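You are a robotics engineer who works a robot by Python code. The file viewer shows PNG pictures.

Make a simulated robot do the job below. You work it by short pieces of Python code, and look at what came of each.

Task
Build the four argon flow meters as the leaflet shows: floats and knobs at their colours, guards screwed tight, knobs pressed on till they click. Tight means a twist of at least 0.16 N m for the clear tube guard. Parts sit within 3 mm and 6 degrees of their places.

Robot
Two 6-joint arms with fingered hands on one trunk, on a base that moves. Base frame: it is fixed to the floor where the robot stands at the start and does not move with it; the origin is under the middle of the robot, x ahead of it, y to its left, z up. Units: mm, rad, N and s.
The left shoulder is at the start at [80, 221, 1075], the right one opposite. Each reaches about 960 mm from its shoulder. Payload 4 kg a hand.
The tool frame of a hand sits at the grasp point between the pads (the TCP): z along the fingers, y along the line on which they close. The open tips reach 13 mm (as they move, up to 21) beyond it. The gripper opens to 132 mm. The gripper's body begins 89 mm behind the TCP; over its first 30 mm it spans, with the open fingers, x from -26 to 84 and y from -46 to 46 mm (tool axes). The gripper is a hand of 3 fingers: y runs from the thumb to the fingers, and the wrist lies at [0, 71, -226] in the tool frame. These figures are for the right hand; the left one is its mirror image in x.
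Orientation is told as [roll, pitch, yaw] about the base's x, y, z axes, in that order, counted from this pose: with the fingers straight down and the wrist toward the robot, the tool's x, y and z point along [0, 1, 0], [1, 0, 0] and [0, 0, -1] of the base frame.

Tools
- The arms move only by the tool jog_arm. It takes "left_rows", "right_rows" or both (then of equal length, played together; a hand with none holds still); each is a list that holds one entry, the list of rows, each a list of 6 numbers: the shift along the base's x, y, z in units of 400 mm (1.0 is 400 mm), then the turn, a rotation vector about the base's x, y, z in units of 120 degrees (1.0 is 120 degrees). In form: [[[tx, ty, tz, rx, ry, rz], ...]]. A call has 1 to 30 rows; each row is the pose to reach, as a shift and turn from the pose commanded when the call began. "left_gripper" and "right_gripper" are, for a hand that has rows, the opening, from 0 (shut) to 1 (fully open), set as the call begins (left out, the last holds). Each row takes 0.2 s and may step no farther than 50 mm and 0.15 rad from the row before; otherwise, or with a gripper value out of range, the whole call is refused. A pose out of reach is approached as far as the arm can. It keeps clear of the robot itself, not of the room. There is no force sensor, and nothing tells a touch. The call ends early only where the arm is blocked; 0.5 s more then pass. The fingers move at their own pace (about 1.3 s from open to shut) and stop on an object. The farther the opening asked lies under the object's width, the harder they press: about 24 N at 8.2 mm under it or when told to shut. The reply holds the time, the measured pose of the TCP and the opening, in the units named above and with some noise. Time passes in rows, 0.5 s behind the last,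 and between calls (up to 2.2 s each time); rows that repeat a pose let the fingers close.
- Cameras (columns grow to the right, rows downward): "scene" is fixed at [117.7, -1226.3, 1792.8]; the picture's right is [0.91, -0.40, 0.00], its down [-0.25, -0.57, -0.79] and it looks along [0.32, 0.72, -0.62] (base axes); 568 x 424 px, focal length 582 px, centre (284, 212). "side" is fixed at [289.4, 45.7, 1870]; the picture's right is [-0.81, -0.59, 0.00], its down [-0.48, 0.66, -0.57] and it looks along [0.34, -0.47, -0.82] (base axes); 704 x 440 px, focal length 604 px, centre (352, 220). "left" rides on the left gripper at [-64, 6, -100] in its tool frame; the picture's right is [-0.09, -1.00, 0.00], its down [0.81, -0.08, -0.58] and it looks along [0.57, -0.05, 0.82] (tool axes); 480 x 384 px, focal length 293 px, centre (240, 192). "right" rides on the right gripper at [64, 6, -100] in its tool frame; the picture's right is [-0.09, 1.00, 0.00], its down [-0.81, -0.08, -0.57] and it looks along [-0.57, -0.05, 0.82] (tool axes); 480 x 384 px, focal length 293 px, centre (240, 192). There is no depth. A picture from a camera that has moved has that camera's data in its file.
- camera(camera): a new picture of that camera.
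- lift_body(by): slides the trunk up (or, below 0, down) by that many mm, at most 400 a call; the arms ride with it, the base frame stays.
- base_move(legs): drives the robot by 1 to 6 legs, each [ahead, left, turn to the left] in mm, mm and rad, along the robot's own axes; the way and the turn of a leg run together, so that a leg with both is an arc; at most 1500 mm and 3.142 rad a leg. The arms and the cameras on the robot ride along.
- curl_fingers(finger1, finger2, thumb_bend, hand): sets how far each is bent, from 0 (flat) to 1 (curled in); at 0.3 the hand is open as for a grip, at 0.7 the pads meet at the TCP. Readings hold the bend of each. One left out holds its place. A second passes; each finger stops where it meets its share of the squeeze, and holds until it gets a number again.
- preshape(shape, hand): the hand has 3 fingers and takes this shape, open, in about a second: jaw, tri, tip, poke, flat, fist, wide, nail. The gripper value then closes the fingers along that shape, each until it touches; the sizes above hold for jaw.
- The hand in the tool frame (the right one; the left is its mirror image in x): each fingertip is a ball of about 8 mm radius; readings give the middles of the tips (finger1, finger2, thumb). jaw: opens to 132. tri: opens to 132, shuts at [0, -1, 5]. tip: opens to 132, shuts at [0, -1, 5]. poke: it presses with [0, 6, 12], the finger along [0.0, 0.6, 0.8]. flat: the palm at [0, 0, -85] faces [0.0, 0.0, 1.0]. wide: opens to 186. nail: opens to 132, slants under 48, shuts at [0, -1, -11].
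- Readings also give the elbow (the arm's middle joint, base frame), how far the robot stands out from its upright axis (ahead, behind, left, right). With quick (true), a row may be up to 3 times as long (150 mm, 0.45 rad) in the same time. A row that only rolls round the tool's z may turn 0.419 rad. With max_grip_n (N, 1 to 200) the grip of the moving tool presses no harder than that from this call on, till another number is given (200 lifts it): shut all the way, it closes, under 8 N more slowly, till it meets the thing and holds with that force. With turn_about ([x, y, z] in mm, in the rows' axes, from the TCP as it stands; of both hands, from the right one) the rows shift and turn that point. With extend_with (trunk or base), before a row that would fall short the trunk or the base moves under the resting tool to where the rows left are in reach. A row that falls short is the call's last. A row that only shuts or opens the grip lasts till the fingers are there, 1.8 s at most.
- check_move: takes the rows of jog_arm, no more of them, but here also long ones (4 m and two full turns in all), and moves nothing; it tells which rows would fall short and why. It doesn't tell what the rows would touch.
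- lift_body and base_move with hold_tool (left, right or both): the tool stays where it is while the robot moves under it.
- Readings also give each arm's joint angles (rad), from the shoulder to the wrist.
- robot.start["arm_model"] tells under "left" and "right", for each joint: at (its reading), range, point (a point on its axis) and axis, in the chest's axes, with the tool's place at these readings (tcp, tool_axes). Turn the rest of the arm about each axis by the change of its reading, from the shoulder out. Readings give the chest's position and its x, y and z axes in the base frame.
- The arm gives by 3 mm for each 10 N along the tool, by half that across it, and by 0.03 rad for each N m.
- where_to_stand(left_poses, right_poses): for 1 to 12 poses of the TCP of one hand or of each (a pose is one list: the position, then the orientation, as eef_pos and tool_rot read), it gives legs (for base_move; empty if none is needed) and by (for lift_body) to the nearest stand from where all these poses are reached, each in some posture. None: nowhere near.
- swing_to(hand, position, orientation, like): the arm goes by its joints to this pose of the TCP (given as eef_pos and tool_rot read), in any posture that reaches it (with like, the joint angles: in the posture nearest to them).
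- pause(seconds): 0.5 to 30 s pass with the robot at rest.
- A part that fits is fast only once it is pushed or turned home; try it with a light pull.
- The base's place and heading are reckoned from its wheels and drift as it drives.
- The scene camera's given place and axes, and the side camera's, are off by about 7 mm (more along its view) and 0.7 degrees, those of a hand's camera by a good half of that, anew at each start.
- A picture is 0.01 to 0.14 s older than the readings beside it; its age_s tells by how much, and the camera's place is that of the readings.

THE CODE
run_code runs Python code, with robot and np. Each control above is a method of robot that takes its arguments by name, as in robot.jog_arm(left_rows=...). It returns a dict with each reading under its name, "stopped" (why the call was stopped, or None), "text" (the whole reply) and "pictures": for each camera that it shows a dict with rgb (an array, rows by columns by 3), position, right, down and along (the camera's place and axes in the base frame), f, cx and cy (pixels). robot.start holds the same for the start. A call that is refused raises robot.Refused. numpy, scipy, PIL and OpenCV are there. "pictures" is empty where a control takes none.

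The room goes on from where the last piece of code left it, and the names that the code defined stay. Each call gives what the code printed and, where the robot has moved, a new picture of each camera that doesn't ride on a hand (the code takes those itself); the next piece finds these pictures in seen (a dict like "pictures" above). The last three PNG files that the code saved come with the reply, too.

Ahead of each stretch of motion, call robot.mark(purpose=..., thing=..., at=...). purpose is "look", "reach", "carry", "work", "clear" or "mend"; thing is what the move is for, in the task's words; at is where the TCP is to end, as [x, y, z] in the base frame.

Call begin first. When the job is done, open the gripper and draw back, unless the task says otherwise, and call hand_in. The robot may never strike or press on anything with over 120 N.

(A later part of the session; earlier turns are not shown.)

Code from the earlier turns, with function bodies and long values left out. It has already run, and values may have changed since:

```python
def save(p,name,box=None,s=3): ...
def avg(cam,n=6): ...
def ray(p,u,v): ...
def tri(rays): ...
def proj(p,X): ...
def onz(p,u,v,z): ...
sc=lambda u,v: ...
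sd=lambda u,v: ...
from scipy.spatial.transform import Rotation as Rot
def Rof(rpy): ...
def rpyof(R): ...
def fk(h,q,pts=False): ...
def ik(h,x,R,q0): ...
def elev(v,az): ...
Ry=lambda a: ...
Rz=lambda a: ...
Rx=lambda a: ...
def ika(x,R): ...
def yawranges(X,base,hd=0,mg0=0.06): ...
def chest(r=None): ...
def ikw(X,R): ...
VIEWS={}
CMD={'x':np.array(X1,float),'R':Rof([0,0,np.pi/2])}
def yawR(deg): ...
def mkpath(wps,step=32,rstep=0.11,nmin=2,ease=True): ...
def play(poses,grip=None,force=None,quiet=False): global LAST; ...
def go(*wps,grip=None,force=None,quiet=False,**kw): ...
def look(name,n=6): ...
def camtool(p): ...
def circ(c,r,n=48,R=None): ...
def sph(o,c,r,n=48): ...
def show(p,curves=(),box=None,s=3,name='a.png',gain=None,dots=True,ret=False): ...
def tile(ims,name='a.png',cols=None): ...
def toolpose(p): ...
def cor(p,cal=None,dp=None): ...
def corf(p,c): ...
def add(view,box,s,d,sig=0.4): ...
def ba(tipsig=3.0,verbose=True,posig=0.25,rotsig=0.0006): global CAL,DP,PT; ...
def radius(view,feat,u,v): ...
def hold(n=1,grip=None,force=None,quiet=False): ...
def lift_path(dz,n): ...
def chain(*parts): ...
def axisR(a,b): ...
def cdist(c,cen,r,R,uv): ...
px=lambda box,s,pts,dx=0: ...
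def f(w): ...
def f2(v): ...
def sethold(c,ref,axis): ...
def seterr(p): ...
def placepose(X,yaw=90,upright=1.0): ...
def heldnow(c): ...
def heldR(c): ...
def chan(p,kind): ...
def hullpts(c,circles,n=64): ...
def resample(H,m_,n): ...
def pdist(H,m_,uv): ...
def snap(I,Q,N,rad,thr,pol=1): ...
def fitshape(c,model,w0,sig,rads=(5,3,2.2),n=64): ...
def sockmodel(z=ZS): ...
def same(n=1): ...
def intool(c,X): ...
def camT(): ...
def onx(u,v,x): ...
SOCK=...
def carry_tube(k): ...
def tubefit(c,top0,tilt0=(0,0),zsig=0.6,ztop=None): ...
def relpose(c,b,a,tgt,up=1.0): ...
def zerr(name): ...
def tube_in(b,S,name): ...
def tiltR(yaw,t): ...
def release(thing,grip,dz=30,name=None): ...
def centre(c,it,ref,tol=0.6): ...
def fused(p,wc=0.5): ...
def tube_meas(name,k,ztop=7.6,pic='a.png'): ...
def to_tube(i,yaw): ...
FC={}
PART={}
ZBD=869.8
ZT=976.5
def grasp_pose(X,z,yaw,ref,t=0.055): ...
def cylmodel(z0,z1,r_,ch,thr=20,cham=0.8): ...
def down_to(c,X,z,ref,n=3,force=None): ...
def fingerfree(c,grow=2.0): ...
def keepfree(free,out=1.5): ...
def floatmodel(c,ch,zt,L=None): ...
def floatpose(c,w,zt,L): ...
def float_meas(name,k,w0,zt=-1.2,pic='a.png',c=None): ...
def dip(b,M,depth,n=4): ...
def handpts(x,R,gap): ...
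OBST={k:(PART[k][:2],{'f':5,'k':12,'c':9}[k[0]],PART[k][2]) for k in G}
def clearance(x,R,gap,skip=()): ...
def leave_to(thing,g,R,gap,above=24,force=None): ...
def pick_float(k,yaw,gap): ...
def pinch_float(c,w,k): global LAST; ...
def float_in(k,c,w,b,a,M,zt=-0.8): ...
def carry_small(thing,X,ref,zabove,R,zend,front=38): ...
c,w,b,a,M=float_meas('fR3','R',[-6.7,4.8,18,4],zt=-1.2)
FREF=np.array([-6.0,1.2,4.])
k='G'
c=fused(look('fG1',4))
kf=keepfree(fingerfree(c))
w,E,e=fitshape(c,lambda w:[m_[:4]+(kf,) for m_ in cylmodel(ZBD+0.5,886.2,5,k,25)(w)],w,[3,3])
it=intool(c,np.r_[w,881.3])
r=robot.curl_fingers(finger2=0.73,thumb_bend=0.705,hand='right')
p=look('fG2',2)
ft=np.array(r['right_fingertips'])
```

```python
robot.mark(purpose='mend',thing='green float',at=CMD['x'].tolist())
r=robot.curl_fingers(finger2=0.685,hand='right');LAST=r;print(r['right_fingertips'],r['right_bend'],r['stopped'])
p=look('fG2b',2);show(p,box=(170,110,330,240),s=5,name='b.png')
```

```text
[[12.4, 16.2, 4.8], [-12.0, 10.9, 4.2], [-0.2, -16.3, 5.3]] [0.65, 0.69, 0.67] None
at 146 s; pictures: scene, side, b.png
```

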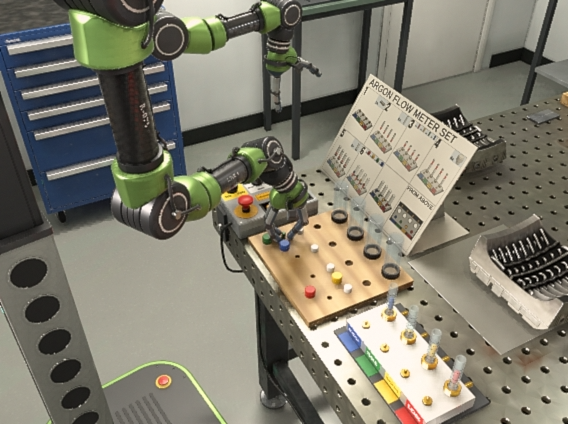

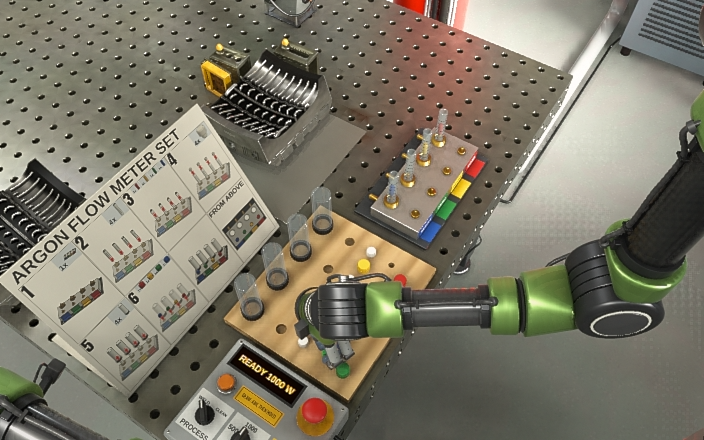

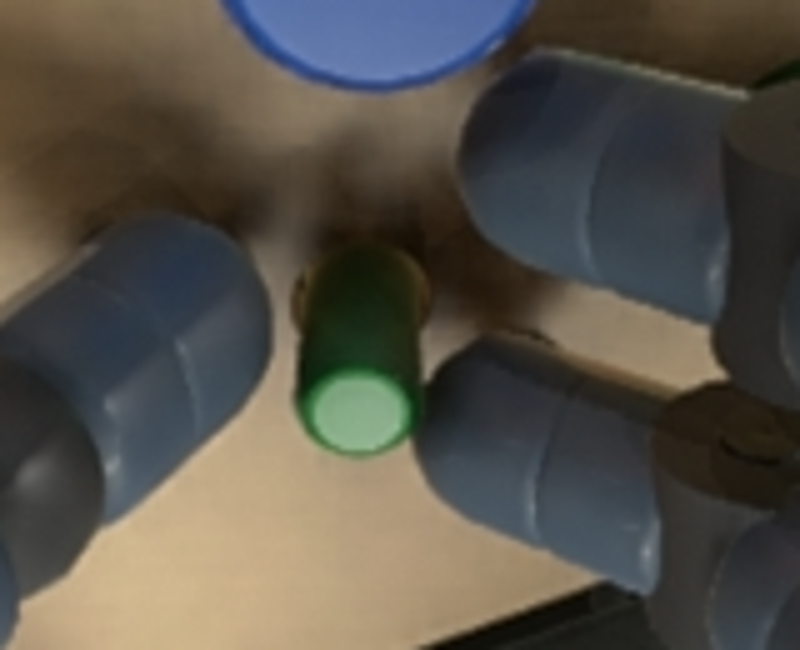

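```python
r=play([(CMD['x']+[0,0,1.5],CMD['R'])]);print(r['right_fingertips'],r['right_bend'])
r=robot.curl_fingers(finger2=0.715,thumb_bend=0.715,hand='right');LAST=r;print(r['right_fingertips'],r['right_bend'],r['stopped'])
p=look('fG2c',2);show(p,box=(170,110,330,240),s=5,name='b.png')
```

```text
t=146.7 n=1 cmd=[ 555.5 -254.4  886.1] err=[-0.8 -0.4 -1. ] rot=[-0.003 -0.    -0.004] gap=19.0 mg=0.87 
[[12.4, 16.2, 4.8], [-12.0, 10.9, 4.2], [-0.2, -16.3, 5.3]] [0.65, 0.69, 0.67]
[[12.4, 16.2, 4.8], [-12.0, 12.3, 7.9], [-0.4, -5.6, 2.1]] [0.65, 0.66, 0.72] None
at 148 s; pictures: scene, side, b.png
```

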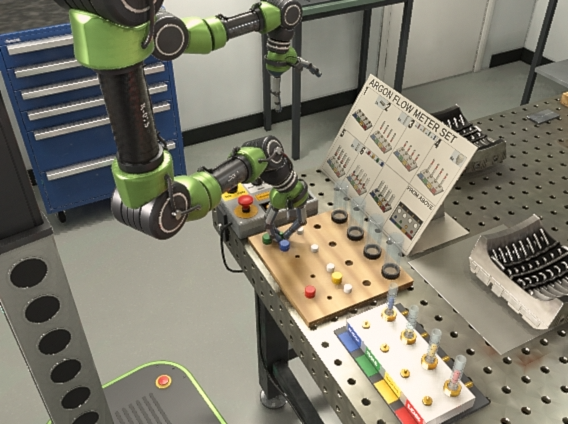

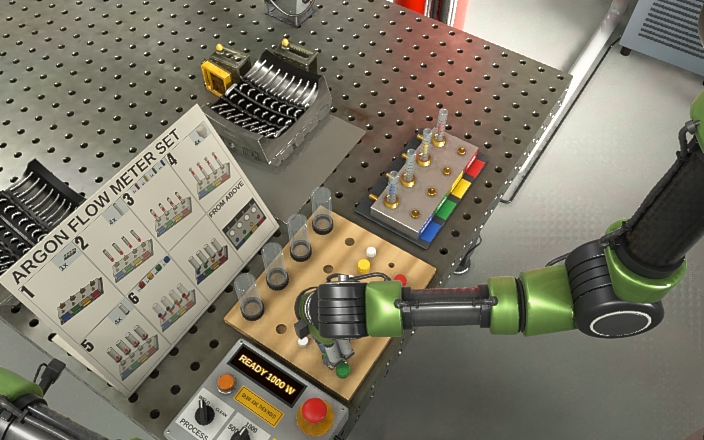

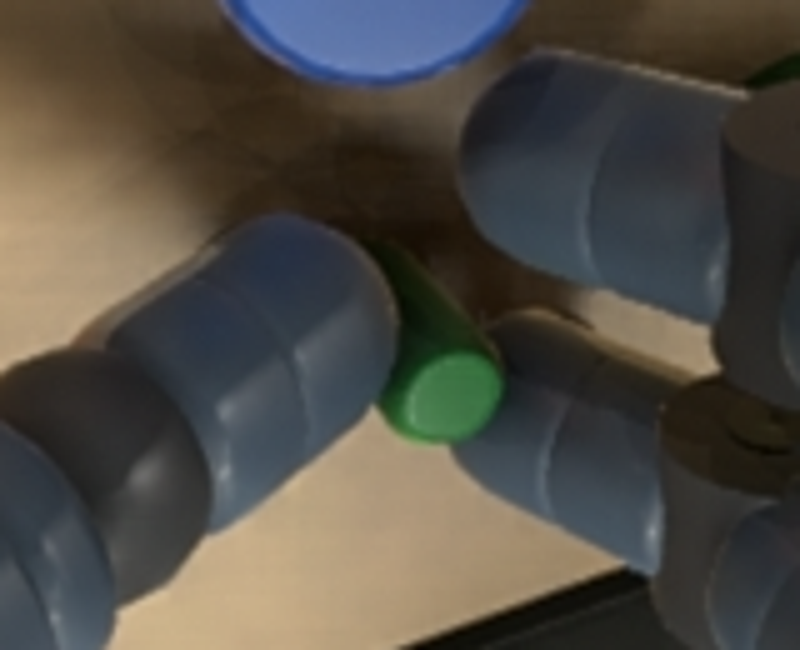

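```python
del OBST['fG']
r=carry_small('green float',SOCK['G'],[-5.5,-1.5,27],ZT+8,tiltR(90,0.2),ZT-9);print(r['right_fingertips'])
c,w,b,a,M=float_meas('fG3','G',[-6.5,5.2,25,5],zt=-0.5)
```

```text
t=153.1 n=20 cmd=[ 643.4 -650.3 1011.3] err=[-0.5  0.2 -1.1] rot=[ 0.002 -0.001  0.001] gap=9.7 mg=0.41 
[[12.4, 16.2, 4.8], [-11.6, 14.4, 6.8], [0.3, -4.3, 1.5]]
float [-5.   7.2 34.7 -5.8] 0.12 29 tube [ 648.4 -647.6  976.5] [-0.011  0.004  1.   ] -1348 b-mouth [0.97 0.45 8.6 ] axis [-0.057  0.146  0.988]
at 153 s; pictures: scene, side, a.png
```

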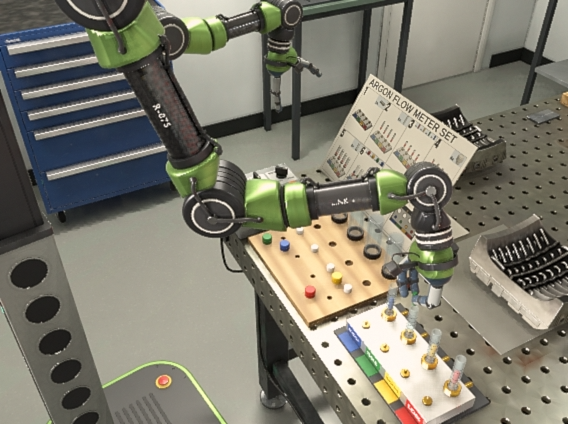

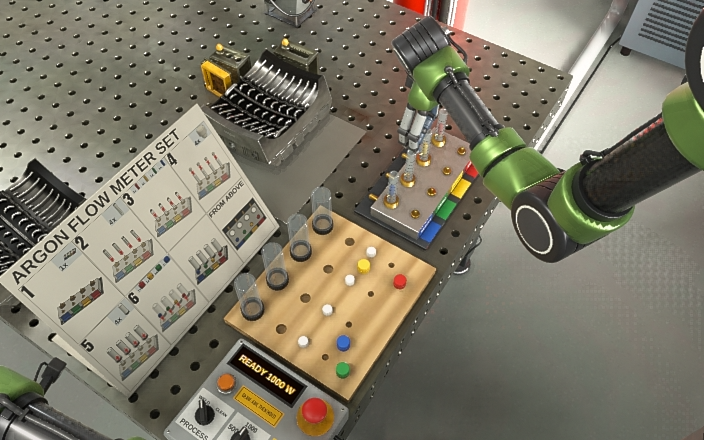

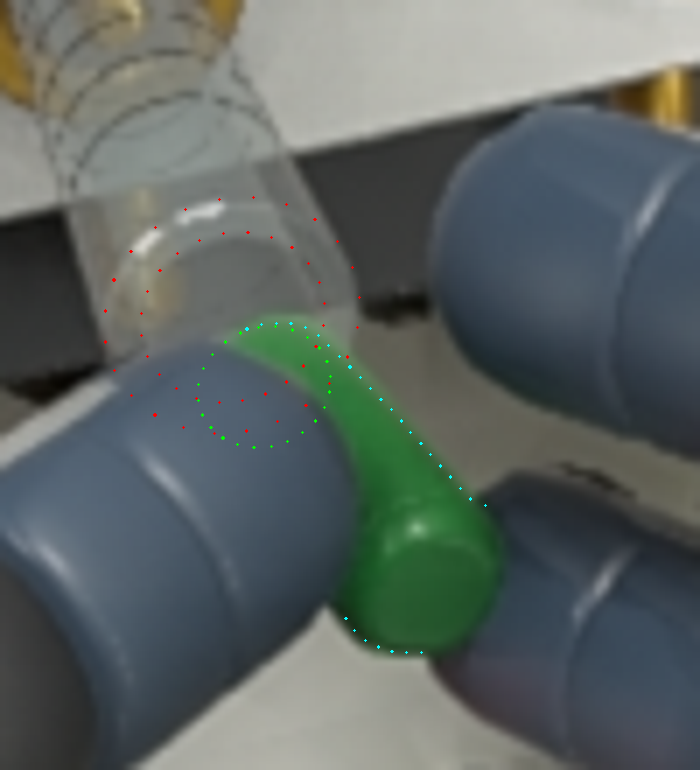

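```python
r=go(relpose(c,b,a,M+[0,0,1.8],up=0.85),step=5,rstep=0.045)
c,w,b,a,M=float_meas('fG4','G',w,zt=-0.5)
assert np.linalg.norm((b-M)[:2])<2.4
f0=np.array(LAST['right_fingertips']);r=dip(b,M,9);print((np.array(r['right_fingertips'])-f0).round(1).tolist())
p=look('fG5',3);show(p,box=(200,105,300,215),s=6,name='b.png')
```

```text
t=154.3 n=4 cmd=[ 643.7 -653.9 1004.2] err=[0.  0.4 0.3] rot=[0.003 0.001 0.002] gap=9.6 mg=0.44 
float [-5.6  7.7 37.  -2.8] 0.18 34 tube [ 649.  -647.2  976.5] [-0.007 -0.001  1.   ] -1540 b-mouth [-0.3  -0.35  2.56] axis [0.021 0.045 0.999]
t=155.7 n=4 cmd=[ 644.  -653.6  992.6] err=[-0.4  0.3 -0.5] rot=[0.003 0.001 0.002] gap=9.6 mg=0.44 
[[0.0, 0.0, 0.0], [0.0, 0.0, 0.0], [0.0, 0.0, 0.0]]
at 156 s; pictures: scene, side, a.png, b.png
```

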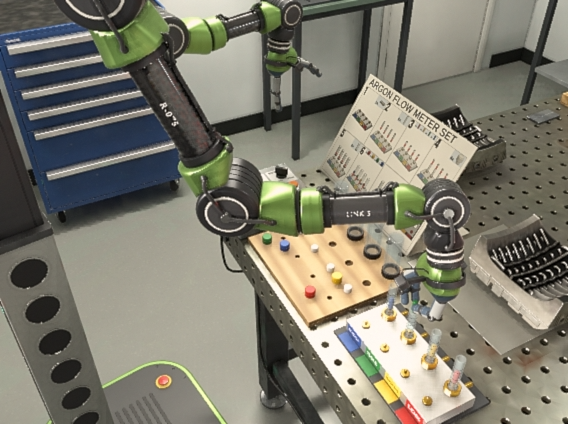

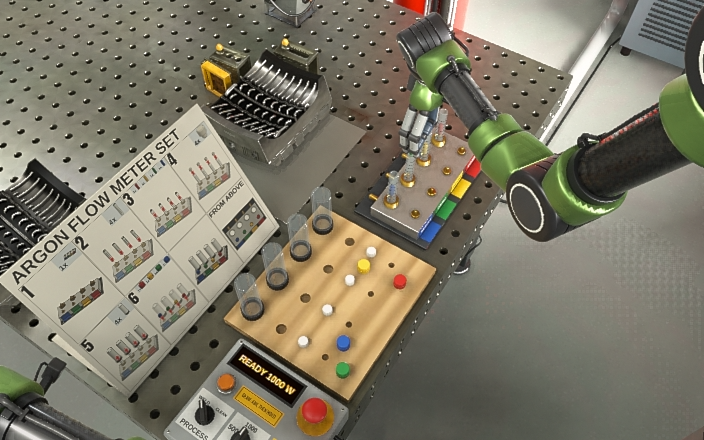

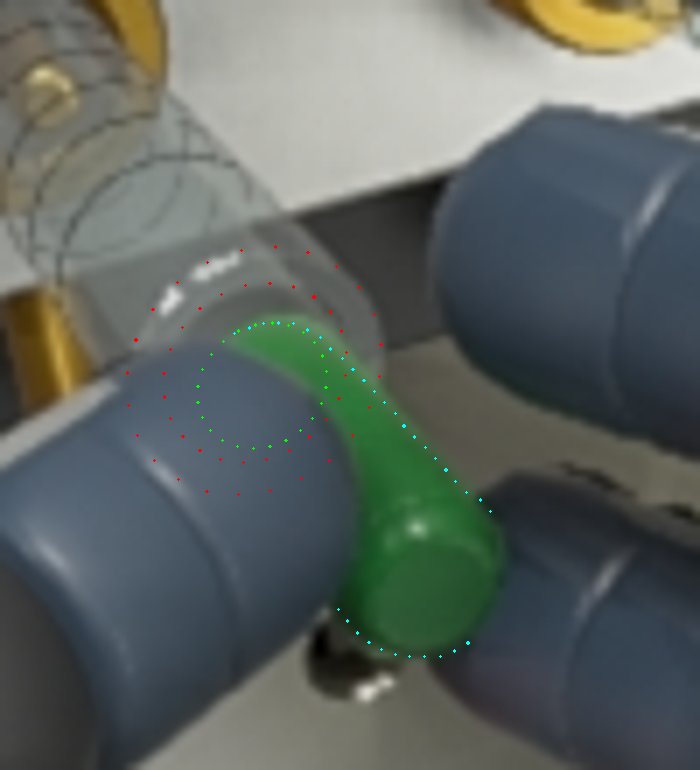

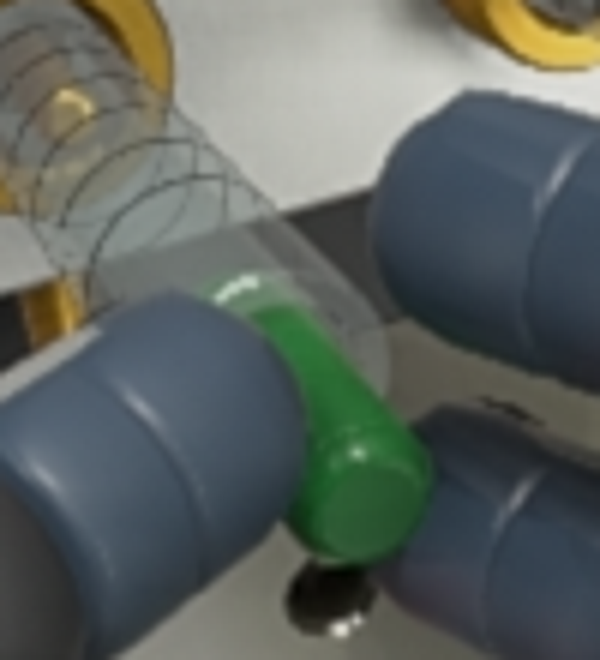

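```python
p=release('green float',30,dz=18,name='relfG');show(p,name='c.png',s=2)
ims=[]
for vn,k in(('fY0','c4'),('fY1','c4'),('fB0','c4'),('fB0','c2'),('fR0','c1'),('fR0','c3'),('fG0','c2'),('relfB','c4')):
    c=fused(VIEWS[vn]);X=PART[k]
    md=lambda w:[([(np.r_[w[:2],ZBD+0.3],w[3],None),(np.r_[w[:2],w[2]-1],w[3],None),(np.r_[w[:2],w[2]],w[3]-1,None)],'W',1,15,None)]
    w,E,e=fitshape(c,md,[X[0],X[1],881,9],[3,3,2,1]);print(vn,k,w.round(2),round(e,2),len(E))
    u,v=proj(c,X-[0,0,5]);ims.append(show(c,[(E,'red')],box=(u-40,v-40,u+40,v+40),s=4.5,ret=True))
tile(ims,'a.png',4)
```

```text
t=157.9 n=4 cmd=[ 644.  -653.6 1010.6] err=[ 0.8 -0.3  0.2] rot=[-0.     0.001 -0.   ] gap=29.9 mg=0.42 
fY0 c4 [ 613.82 -467.29  881.86    8.97] 0.16 63
fY1 c4 [ 613.06 -467.35  882.07    8.87] 0.13 64
fB0 c4 [ 613.2  -466.43  881.6     8.94] 0.15 64
fB0 c2 [ 605.59 -319.79  882.47    8.47] 0.17 52
fR0 c1 [ 601.54 -245.    882.58    8.34] 0.11 43
fR0 c3 [ 608.84 -392.48  881.64    8.92] 0.11 50
fG0 c2 [ 606.38 -320.08  881.05    9.06] 0.15 64
relfB c4 [ 613.55 -467.63  882.47    8.69] 0.14 58
at 158 s; pictures: scene, side, c.png, a.png
```

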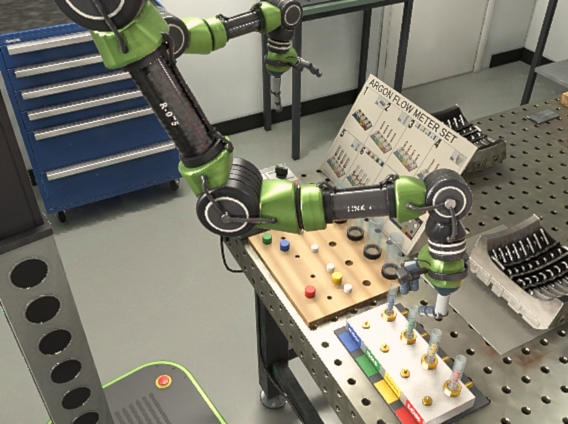

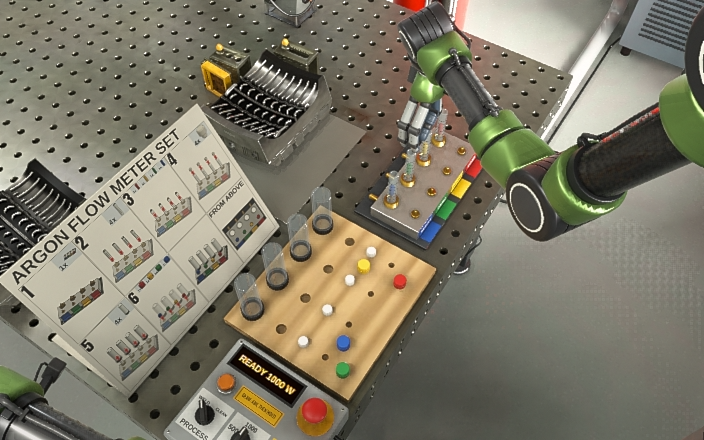

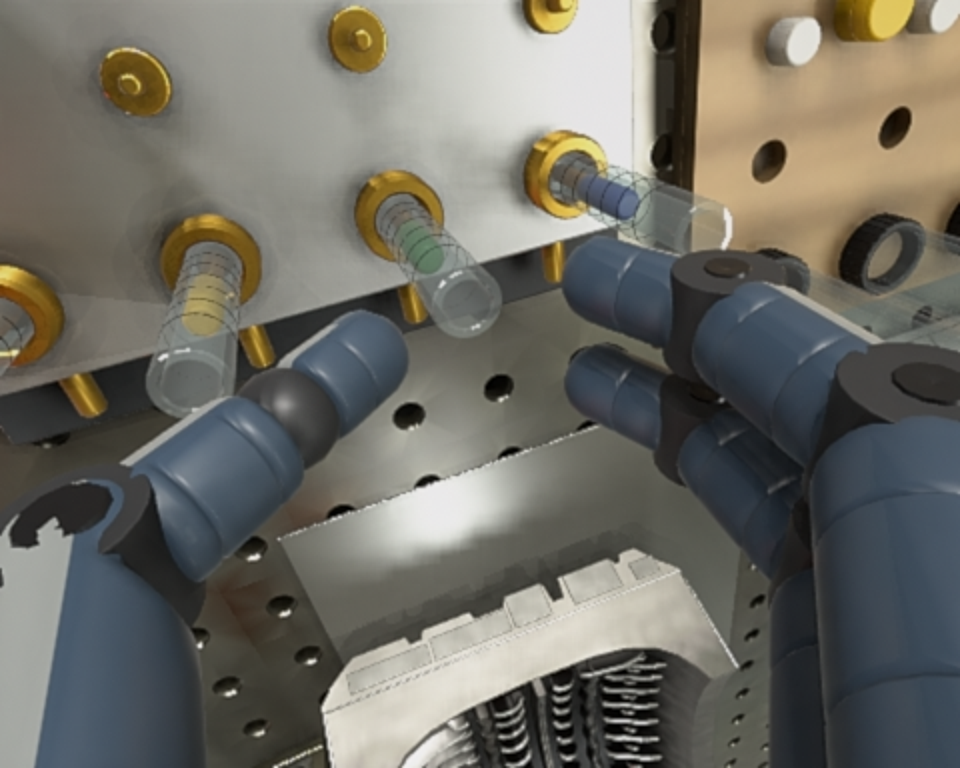

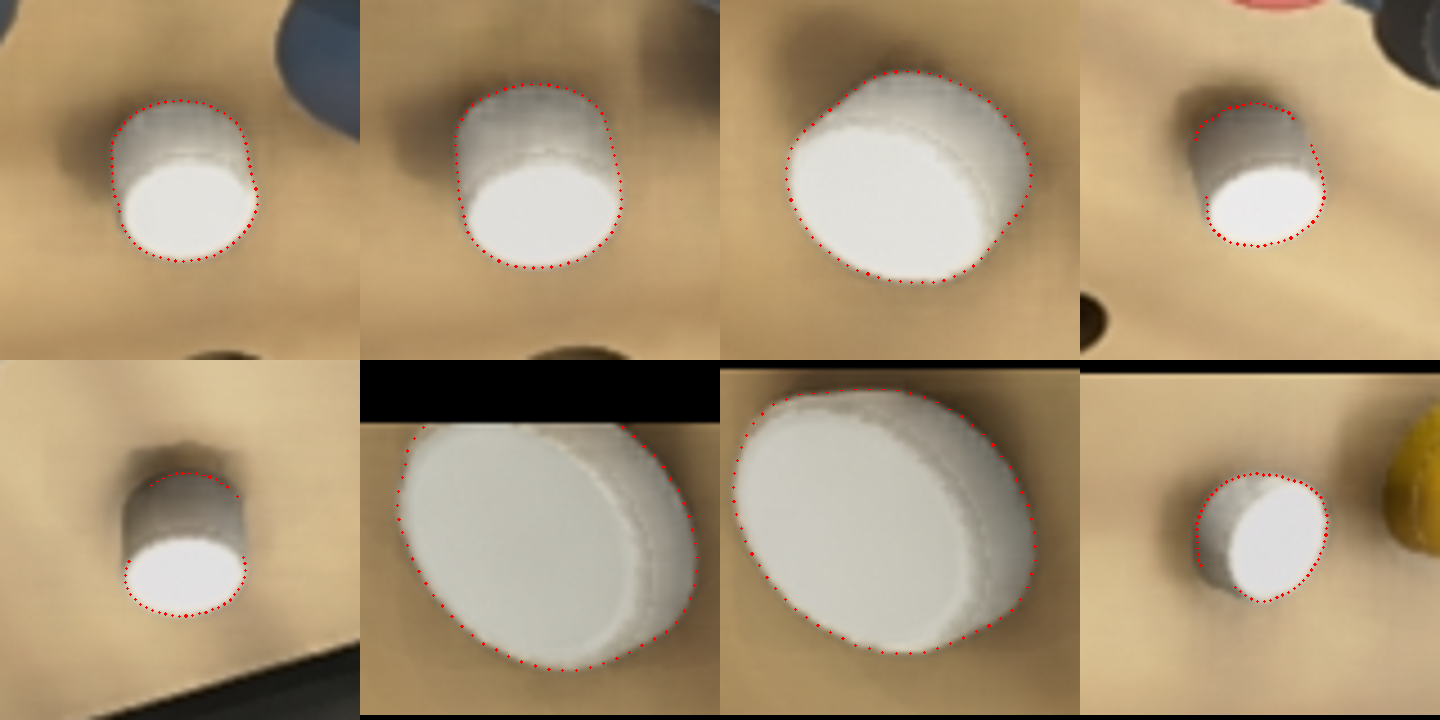

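```python
PART['c4'][:]=[613.4,-467,881.8];PART['c3'][:]=[609.5,-392.7,881.8];PART['c2'][:]=[606,-319.4,881.8];PART['c1'][:]=[602,-245.1,881.8]
CREF=np.array([-0.4,3.5,4.0])
for k in('c4','c3','c2','c1'):
    print(k,[(y,clearance(*grasp_pose(PART[k],879.4,y,CREF,0.04),28,[k])[0],round(float(ikw(*grasp_pose(PART[k],879.4,y,CREF,0.04))[1]),2)) for y in range(60,180,10)])
```

```text
c4 [(60, -7.6, 0.26), (70, -9.0, 0.35), (80, -8.7, 0.44), (90, -7.8, 0.53), (100, -4.2, 0.64), (110, -6.1, 0.74), (120, -8.4, 0.85), (130, -8.8, 0.96), (140, -8.4, 0.78), (150, -5.6, 0.56), (160, -1.4, 0.3), (170, 2.4, 0.02)]
c3 [(60, -5.1, 0.18), (70, -9.2, 0.25), (80, -9.2, 0.33), (90, -9.2, 0.42), (100, -9.2, 0.52), (110, -4.1, 0.62), (120, 1.3, 0.73), (130, 6.7, 0.84), (140, 11.6, 0.95), (150, 16.0, 0.8), (160, 16.8, 0.58), (170, 13.0, 0.33)]
c2 [(60, 29.0, 0.13), (70, 26.0, 0.19), (80, 22.5, 0.26), (90, 20.8, 0.34), (100, 21.1, 0.43), (110, 22.5, 0.52), (120, 20.5, 0.62), (130, 19.9, 0.73), (140, 20.9, 0.84), (150, 23.4, 0.95), (160, 21.1, 0.81), (170, 20.1, 0.59)]
c1 [(60, 18.7, 0.11), (70, 24.2, 0.16), (80, 23.0, 0.22), (90, 21.3, 0.28), (100, 21.5, 0.36), (110, 23.8, 0.45), (120, 27.8, 0.54), (130, 33.0, 0.64), (140, 33.9, 0.75), (150, 29.6, 0.85), (160, 25.6, 0.96), (170, 22.2, 0.81)]
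at 158 s; pictures: none, as the robot has not moved
```

```python
print([(y,clearance(*grasp_pose(PART['c4'],879.4,y,[-0.4,2.8,4],0.04),21,['c4'])[0],[round(float(ikw(*grasp_pose(PART['c4'],879.4+dz,y,CREF,0.04))[1]),2) for dz in(0,25,60)]) for y in (30,35,40,45,100,103,158,160,162,164,166,168)])
cc=fused(VIEWS['fB0']);print(fitshape(cc,cylmodel(ZBD+.5,887.3,12,'Y',20,1.2),PART['kY'][:2],[3,3])[::2])
cc=fused(VIEWS['relfB']);print(fitshape(cc,cylmodel(ZBD+.5,887.3,12,'Y',20,1.2),PART['kY'][:2],[3,3])[::2])
```

```text
[(30, 3.1, [0.08, 0.0, -0.1]), (35, 1.6, [0.1, 0.03, -0.07]), (40, -0.2, [0.13, 0.05, -0.04]), (45, -2.1, [0.16, 0.09, -0.01]), (100, -2.7, [0.64, 0.58, 0.49]), (103, -2.1, [0.67, 0.61, 0.52]), (158, -2.5, [0.35, 0.32, 0.29]), (160, -1.7, [0.3, 0.27, 0.24]), (162, -1.0, [0.24, 0.22, 0.19]), (164, -0.2, [0.19, 0.17, 0.15]), (166, 0.6, [0.13, 0.12, 0.1]), (168, 1.3, [0.07, 0.06, 0.05])]
(array([ 605.59133138, -430.0652842 ]), 0.23270678909735198)
(array([ 606.00730149, -430.84318197]), 0.19138323974999177)
at 158 s; pictures: none, as the robot has not moved
```

```python
PART['kY'][:2]=[605.6,-430.5];OBST['kY']=(PART['kY'][:2],12,887.3)
def capmodel(c,z0=ZBD+0.3,z1=881.8):
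    kf=keepfree(fingerfree(c))
    return lambda w:[([(np.r_[w[:2],z0],9,None),(np.r_[w[:2],z1-1],9,None),(np.r_[w[:2],z1],8,None)],'W',1,15,kf)]
def pick_cap(k,yaw,gap,ref):
    g,R=grasp_pose(PART[k],879.4,yaw,ref,0.04);print('clear',clearance(g,R,gap,[k]))
    r=leave_to('float stop',g,R,gap,above=22)
    c=fused(look(k+'_0',4));w,E,e=fitshape(c,capmodel(c),PART[k][:2],[3,3],rads=(7,4,2.5));print('cap at',w.round(1),round(e,2),len(E),'shift',(w-PART[k][:2]).round(1))
    show(c,[(E,'red')],name='a.png',s=2.5);return c,w
ref4=np.array([-1.4,3.2,4.]);c,w=pick_cap('c4',166,26,ref4)
```

```text
clear (2.4, 'kY')
path clearance (15.1, 'tB')
Traceback (most recent call last):
  File "code70", line 11, in <module>
    ref4=np.array([-1.4,3.2,4.]);c,w=pick_cap('c4',166,26,ref4)
                                     ~~~~~~~~^^^^^^^^^^^^^^^^^^
  File "code70", line 8, in pick_cap
    r=leave_to('float stop',g,R,gap,above=22)
  File "code53", line 9, in leave_to
    return play(ps,grip=gap,force=force)
  File "code11", line 26, in play
    assert mg>0.02,('margin',mg)
           ^^^^^^^
AssertionError: ('margin', np.float64(0.000702952862431161))
at 158 s; pictures: none, as the robot has not moved
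```

```python
def leave_to(thing,g,R,gap,above=24,force=None,late=1.0):
    x=CMD['x'].copy();robot.mark(purpose='reach',thing=thing,at=g.tolist())
    rv=Rot.from_matrix(R@CMD['R'].T).as_rotvec();Rk=lambda f_,R0_=CMD['R']:Rot.from_rotvec(f_*rv).as_matrix()@R0_
    mid=np.array([min(x[0]-25,0.4*x[0]+0.6*g[0]+5),max(x[1]+45,min(-560,g[1]-70)),x[2]-4])
    wps=[(mid,Rk(0.35)),(g+[0,-22,above+42],Rk(late)),(g+[0,0,above],R)]
    ps=mkpath(wps,step=34,rstep=0.105);cl=min(clearance(a,b_,gap) for a,b_ in ps[1:-1]);print('path clearance',cl);assert cl[0]>5
    return play(ps,grip=gap,force=force)
def pick_cap(k,yaw,gap,ref,late=1.0):
    g,R=grasp_pose(PART[k],879.4,yaw,ref,0.04);print('clear',clearance(g,R,gap,[k]))
    r=leave_to('float stop',g,R,gap,above=22,late=late)
    c=fused(look(k+'_0',4));w,E,e=fitshape(c,capmodel(c),PART[k][:2],[3,3],rads=(7,4,2.5));print('cap at',w.round(1),round(e,2),len(E),'shift',(w-PART[k][:2]).round(1))
    show(c,[(E,'red')],name='a.png',s=2.5);return c,w
c,w=pick_cap('c4',166,26,ref4,late=0.78)
```

```text
clear (2.4, 'kY')
path clearance (15.1, 'tB')
t=161.4 n=15 cmd=[ 616.3 -469.2  905.3] err=[-0.7  1.6 -1.1] rot=[-0.     0.    -0.001] gap=25.8 mg=0.11 
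cap at [ 613.6 -468.1] 0.21 50 shift [ 0.2 -1.1]
at 161 s; pictures: scene, side, a.png
```

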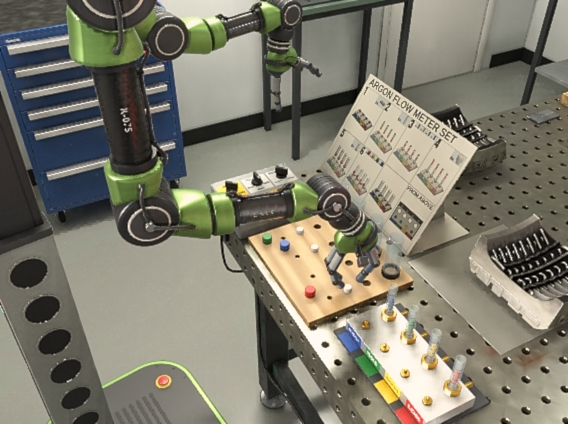

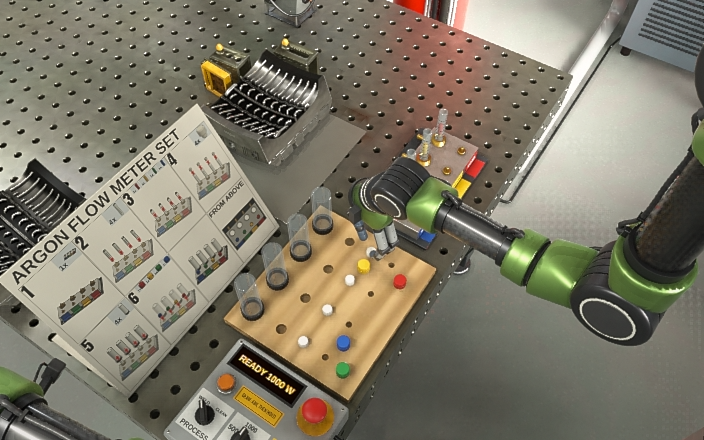

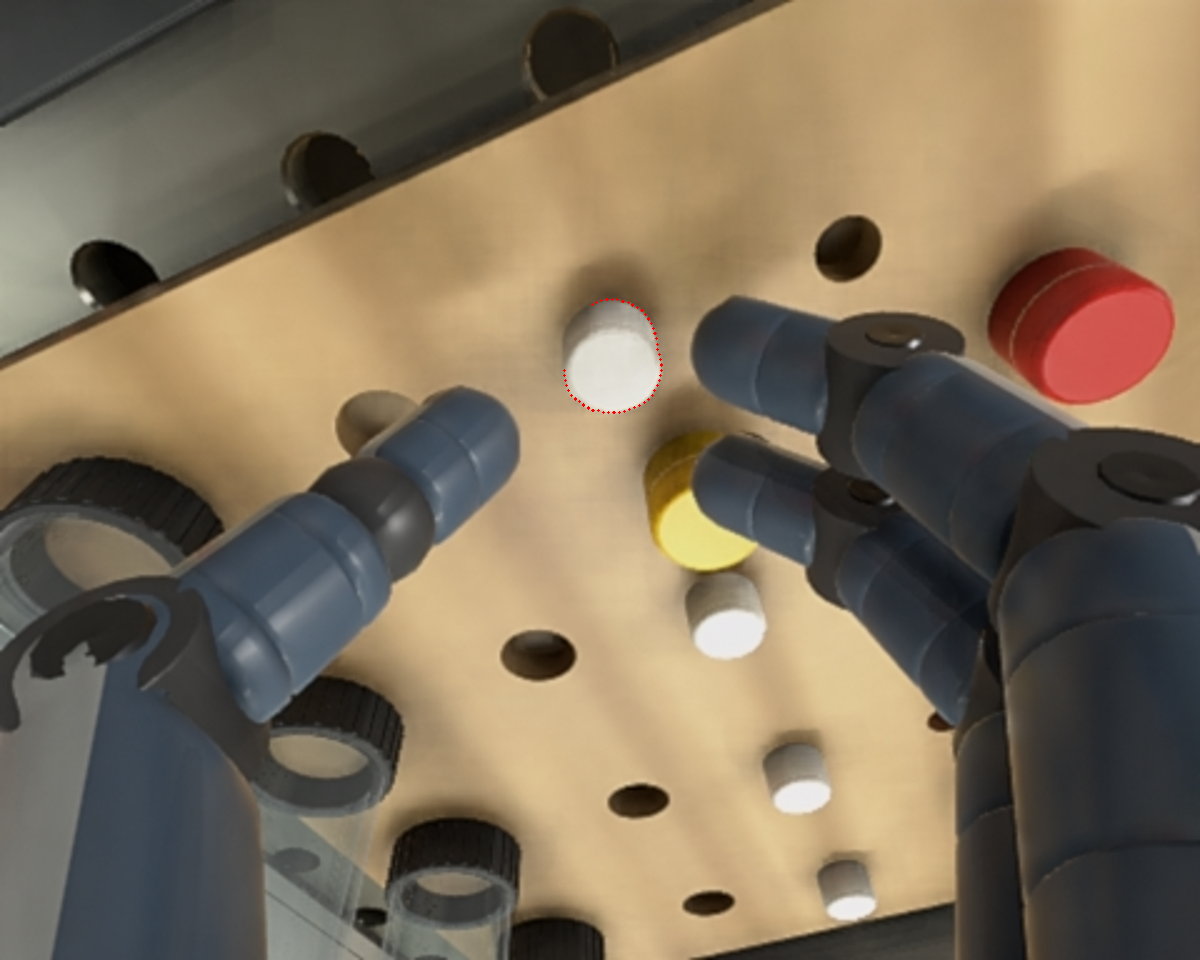

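```python
def grip_cap(c,w,k,ref,tol=1.3):
    r=down_to(c,w,879.5,ref,force=12)
    c=fused(look(k+'_1',4));w,E,e=fitshape(c,capmodel(c),w,[3,3]);it=intool(c,np.r_[w,881.8]);print('top in tool',it.round(2),round(e,2),r['right_fingertips'])
    assert np.linalg.norm(it[:2]-ref[:2])<3.5
    centre(c,it,ref[:2],tol)
    r=hold(1,grip=6);print(r['right_fingertips'],r['right_bend'])
    p=look(k+'_2',2);tile([show(c,[(E,'red')],box=(170,110,330,240),s=4,ret=True),show(p,box=(170,110,330,240),s=4,ret=True)],'b.png')
    return it[2]
zt=grip_cap(c,w,'c4',ref4)
```

```text
t=163.2 n=3 cmd=[ 616.8 -471.   883.5] err=[0.6 0.7 0.8] rot=[ 0.001  0.001 -0.002] gap=25.8 mg=0.12 
top in tool [-1.72  4.22  1.93] 0.25 [[12.0, 22.0, 5.7], [-11.8, 21.2, 4.8], [0.2, -22.1, 3.7]]
t=164.9 n=1 cmd=[ 616.8 -471.   883.5] err=[-0.9  1.5 -0.9] rot=[ 0.001  0.005 -0.003] gap=11.8 mg=0.12 
[[11.5, 9.5, 4.0], [-12.3, 12.9, 6.0], [0.1, -13.3, 3.3]] [0.69, 0.67, 0.66]
at 165 s; pictures: scene, side, b.png
```

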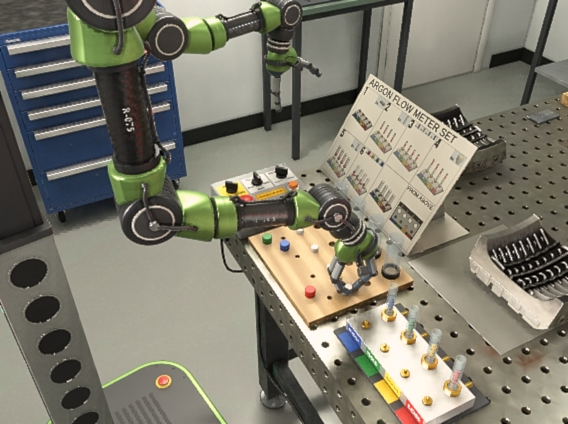

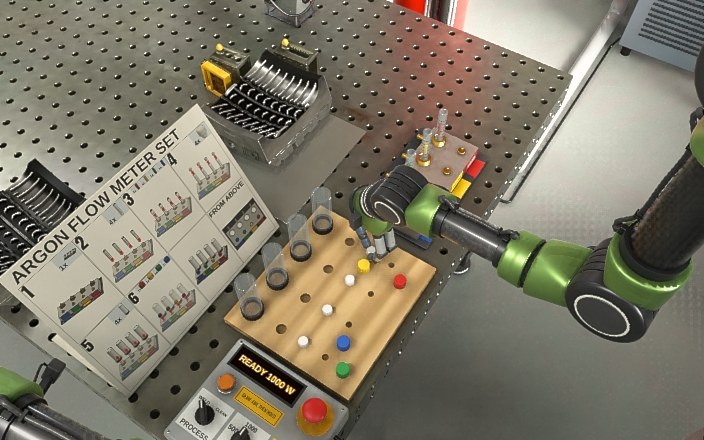

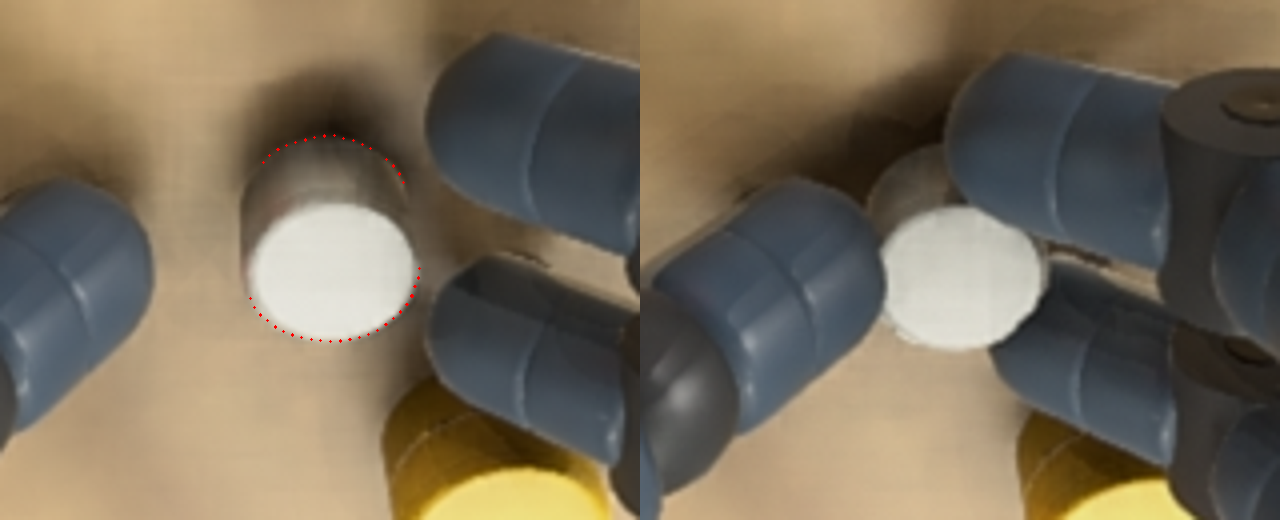

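```python
def carry_small(thing,X,ref,zabove,R,zend,front=38,f0=0.12):
    x=CMD['x'].copy();t=np.r_[X[:2],zabove]-R@np.array(ref)
    robot.mark(purpose='carry',thing=thing,at=[float(t[0]),float(t[1]),float(t[2]-zabove+zend)])
    rv=Rot.from_matrix(R@CMD['R'].T).as_rotvec();Rk=lambda f_,R0_=CMD['R']:Rot.from_rotvec(f_*rv).as_matrix()@R0_
    wps=[(x+[0,-6,52],Rk(f0))]
    ym=min(-540,x[1]-45)
    if t[1]<-600: wps+=[(np.array([min(x[0]+35,t[0]-front),ym,t[2]-2]),Rk(0.75)),(t+[-10,28,4],R)]
    else: wps+=[(np.array([0.5*(x[0]+t[0])+5,t[1]+42,t[2]-2]),Rk(0.85))]
    ps=chain(lambda:lift_path(16,3),lambda:mkpath(wps+[(t,R)],step=34,rstep=0.115))
    return play(ps)
del OBST['c4']
r=carry_small('float stop',SOCK['R'],[-2,2.2,26],ZT+8,tiltR(90,0.05),ZT-12,f0=0.22);print(r['right_fingertips'])
p=look('c4_3');c=fused(p)
top,Rt,sc_=tubefit(c,np.r_[SOCK['R'][:2],ZT],(0,0),ztop=ZT,zsig=0.2);print(top.round(1),sc_)
show(c,[(circ(top,9,24),'red')],box=(190,90,310,220),s=9,name='a.png',gain=1)
S8=avg('scene',6);D8=avg('side',6);tile([show(S8,box=(435,325,495,395),s=10,ret=True),show(D8,box=(410,75,470,145),s=10,ret=True)],'b.png')
```

```text
t=170.5 n=22 cmd=[ 653.6 -781.9 1010.4] err=[ 0.6 -0.3 -0.1] rot=[-0.001 -0.     0.003] gap=9.8 mg=0.11 
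[[11.5, 9.5, 4.0], [-11.9, 12.4, 5.2], [0.3, -14.4, 3.7]]
[ 655.4 -779.3  976.5] -1243.524041086419
at 170 s; pictures: scene, side, a.png, b.png
```

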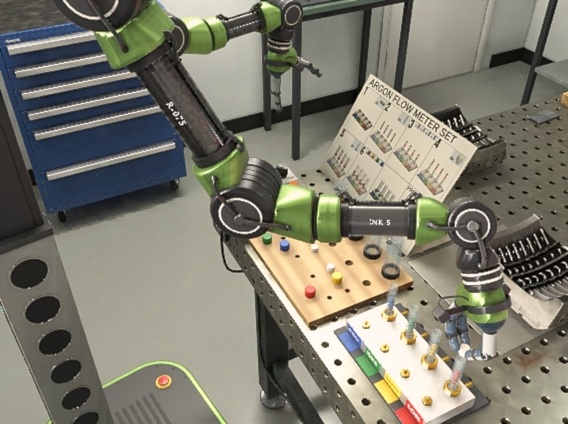

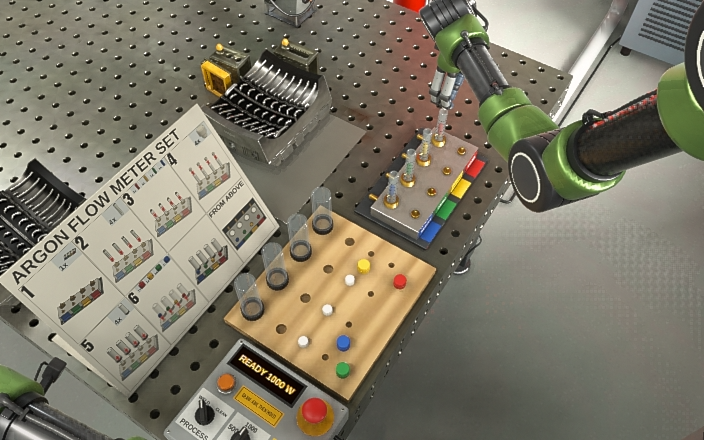

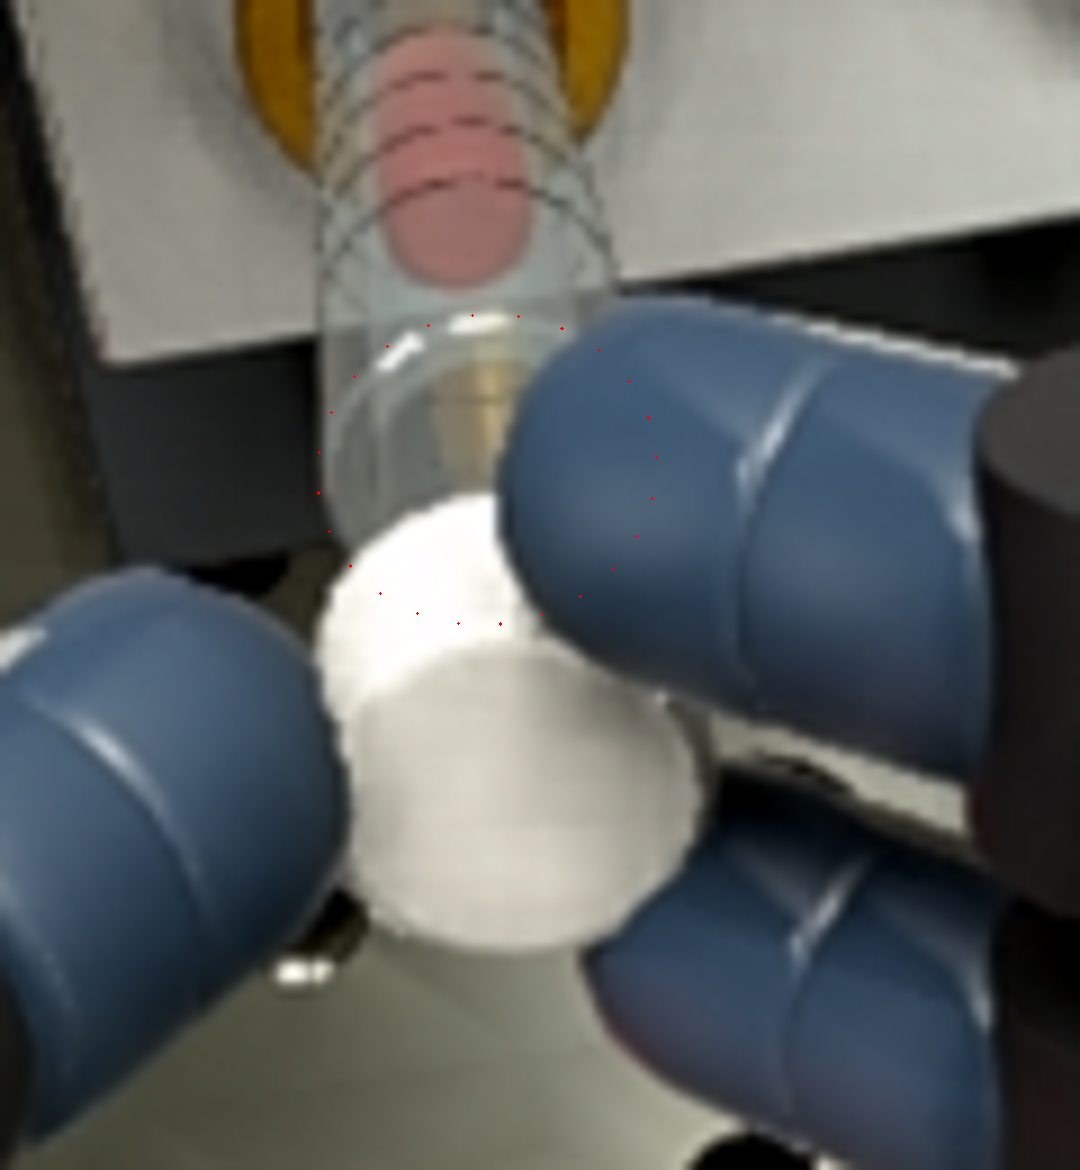

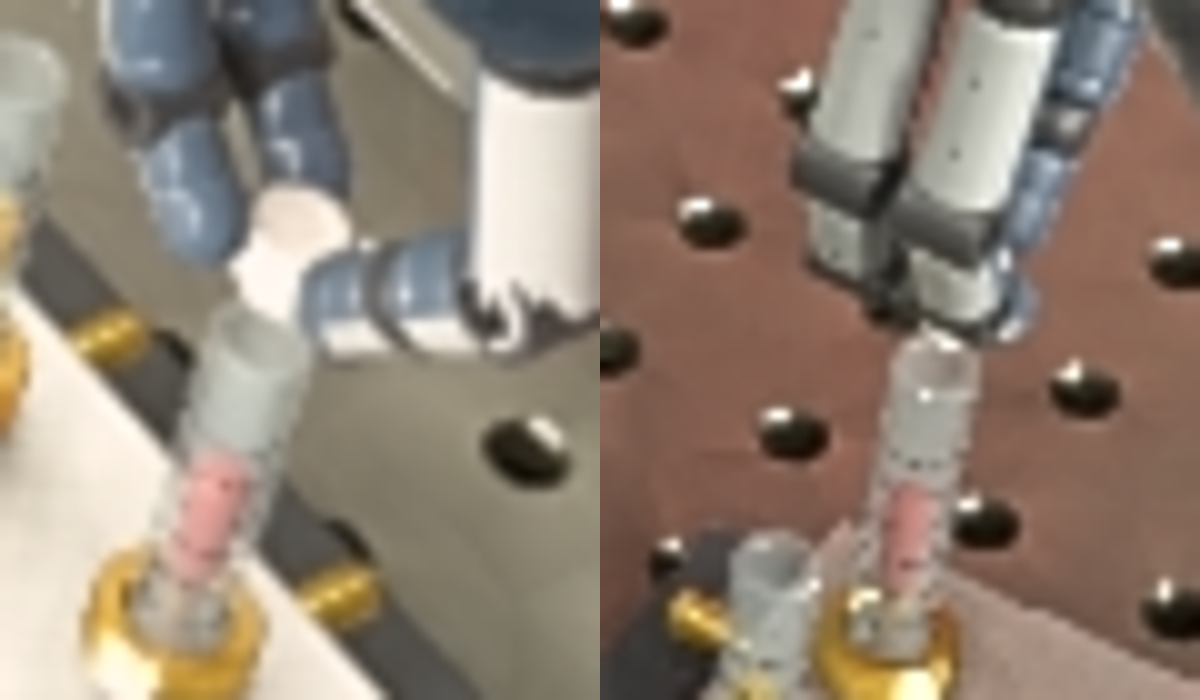

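```python
def headR(c,w): return c['tR']@Rot.from_rotvec([w[2]/100,w[3]/100,0]).as_matrix()
def heldcap(c,zt):
    kf=keepfree(fingerfree(c,1.5),2.5)
    def m_(w):
        R=headR(c,w);t=c['tx']+c['tR']@np.r_[w[:2],zt];a=R[:,2]
        return [([(t,8,R),(t+a,9,R),(t+a*12,9,R)],'gray',1,14,kf)]
    return m_
def cap_meas(name,k,w0,zt,c=None,pic='a.png',tube=None):
    if c is None: c=fused(look(name,4))
    w,E,e=fitshape(c,heldcap(c,zt),w0,[2,2,6,6],rads=(5,3.5,2.5,2.2));R=headR(c,w);t=c['tx']+c['tR']@np.r_[w[:2],zt];a=-R[:,2];b=t-a*(12+PLUG)
    top,Rt,sc_=tubefit(c,np.r_[SOCK[k][:2],ZT] if tube is None else tube,(0,0),ztop=ZT,zsig=0.2)
    print('cap',w.round(1),round(e,2),len(E),'tube',top.round(1),Rt[:,2].round(3),round(sc_),'b-mouth',(b-top).round(2),'axis',a.round(3))
    show(c,[(E,'cyan'),(circ(top,9,24),'red'),(circ(t,8,24,R),'lime'),(circ(t-a*12,9,24,R),'blue'),(circ(top-Rt[:,2]*20,9,24),'red')],box=(200,95,300,210),s=7,name=pic)
    return c,w,b,a,top
PLUG=8.
c,w,b,a,M=cap_meas('c4_3','R',[-2,3.2,5,0],1.7,c=c)
S8c=corf(S8,FC['scene']);t=b+a*(12+PLUG)
tile([show(S8c,[(circ(t,9,16),'red'),(circ(t-a*12,9,16),'blue'),(circ(t-a*(12+L),5.5,16),'lime'),(circ(M,9,16),'cyan')],box=(448,338,478,372),s=18,ret=True) for L in(8,12)],'b.png')
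```

```text
cap [-3.1  2.9  6.5 21.2] 0.1 25 tube [ 655.4 -779.3  976.5] [-0.005 -0.009  1.   ] -1244 b-mouth [-3.   -0.14 12.79] axis [0.211 0.017 0.977]
at 170 s; pictures: a.png, b.png
```

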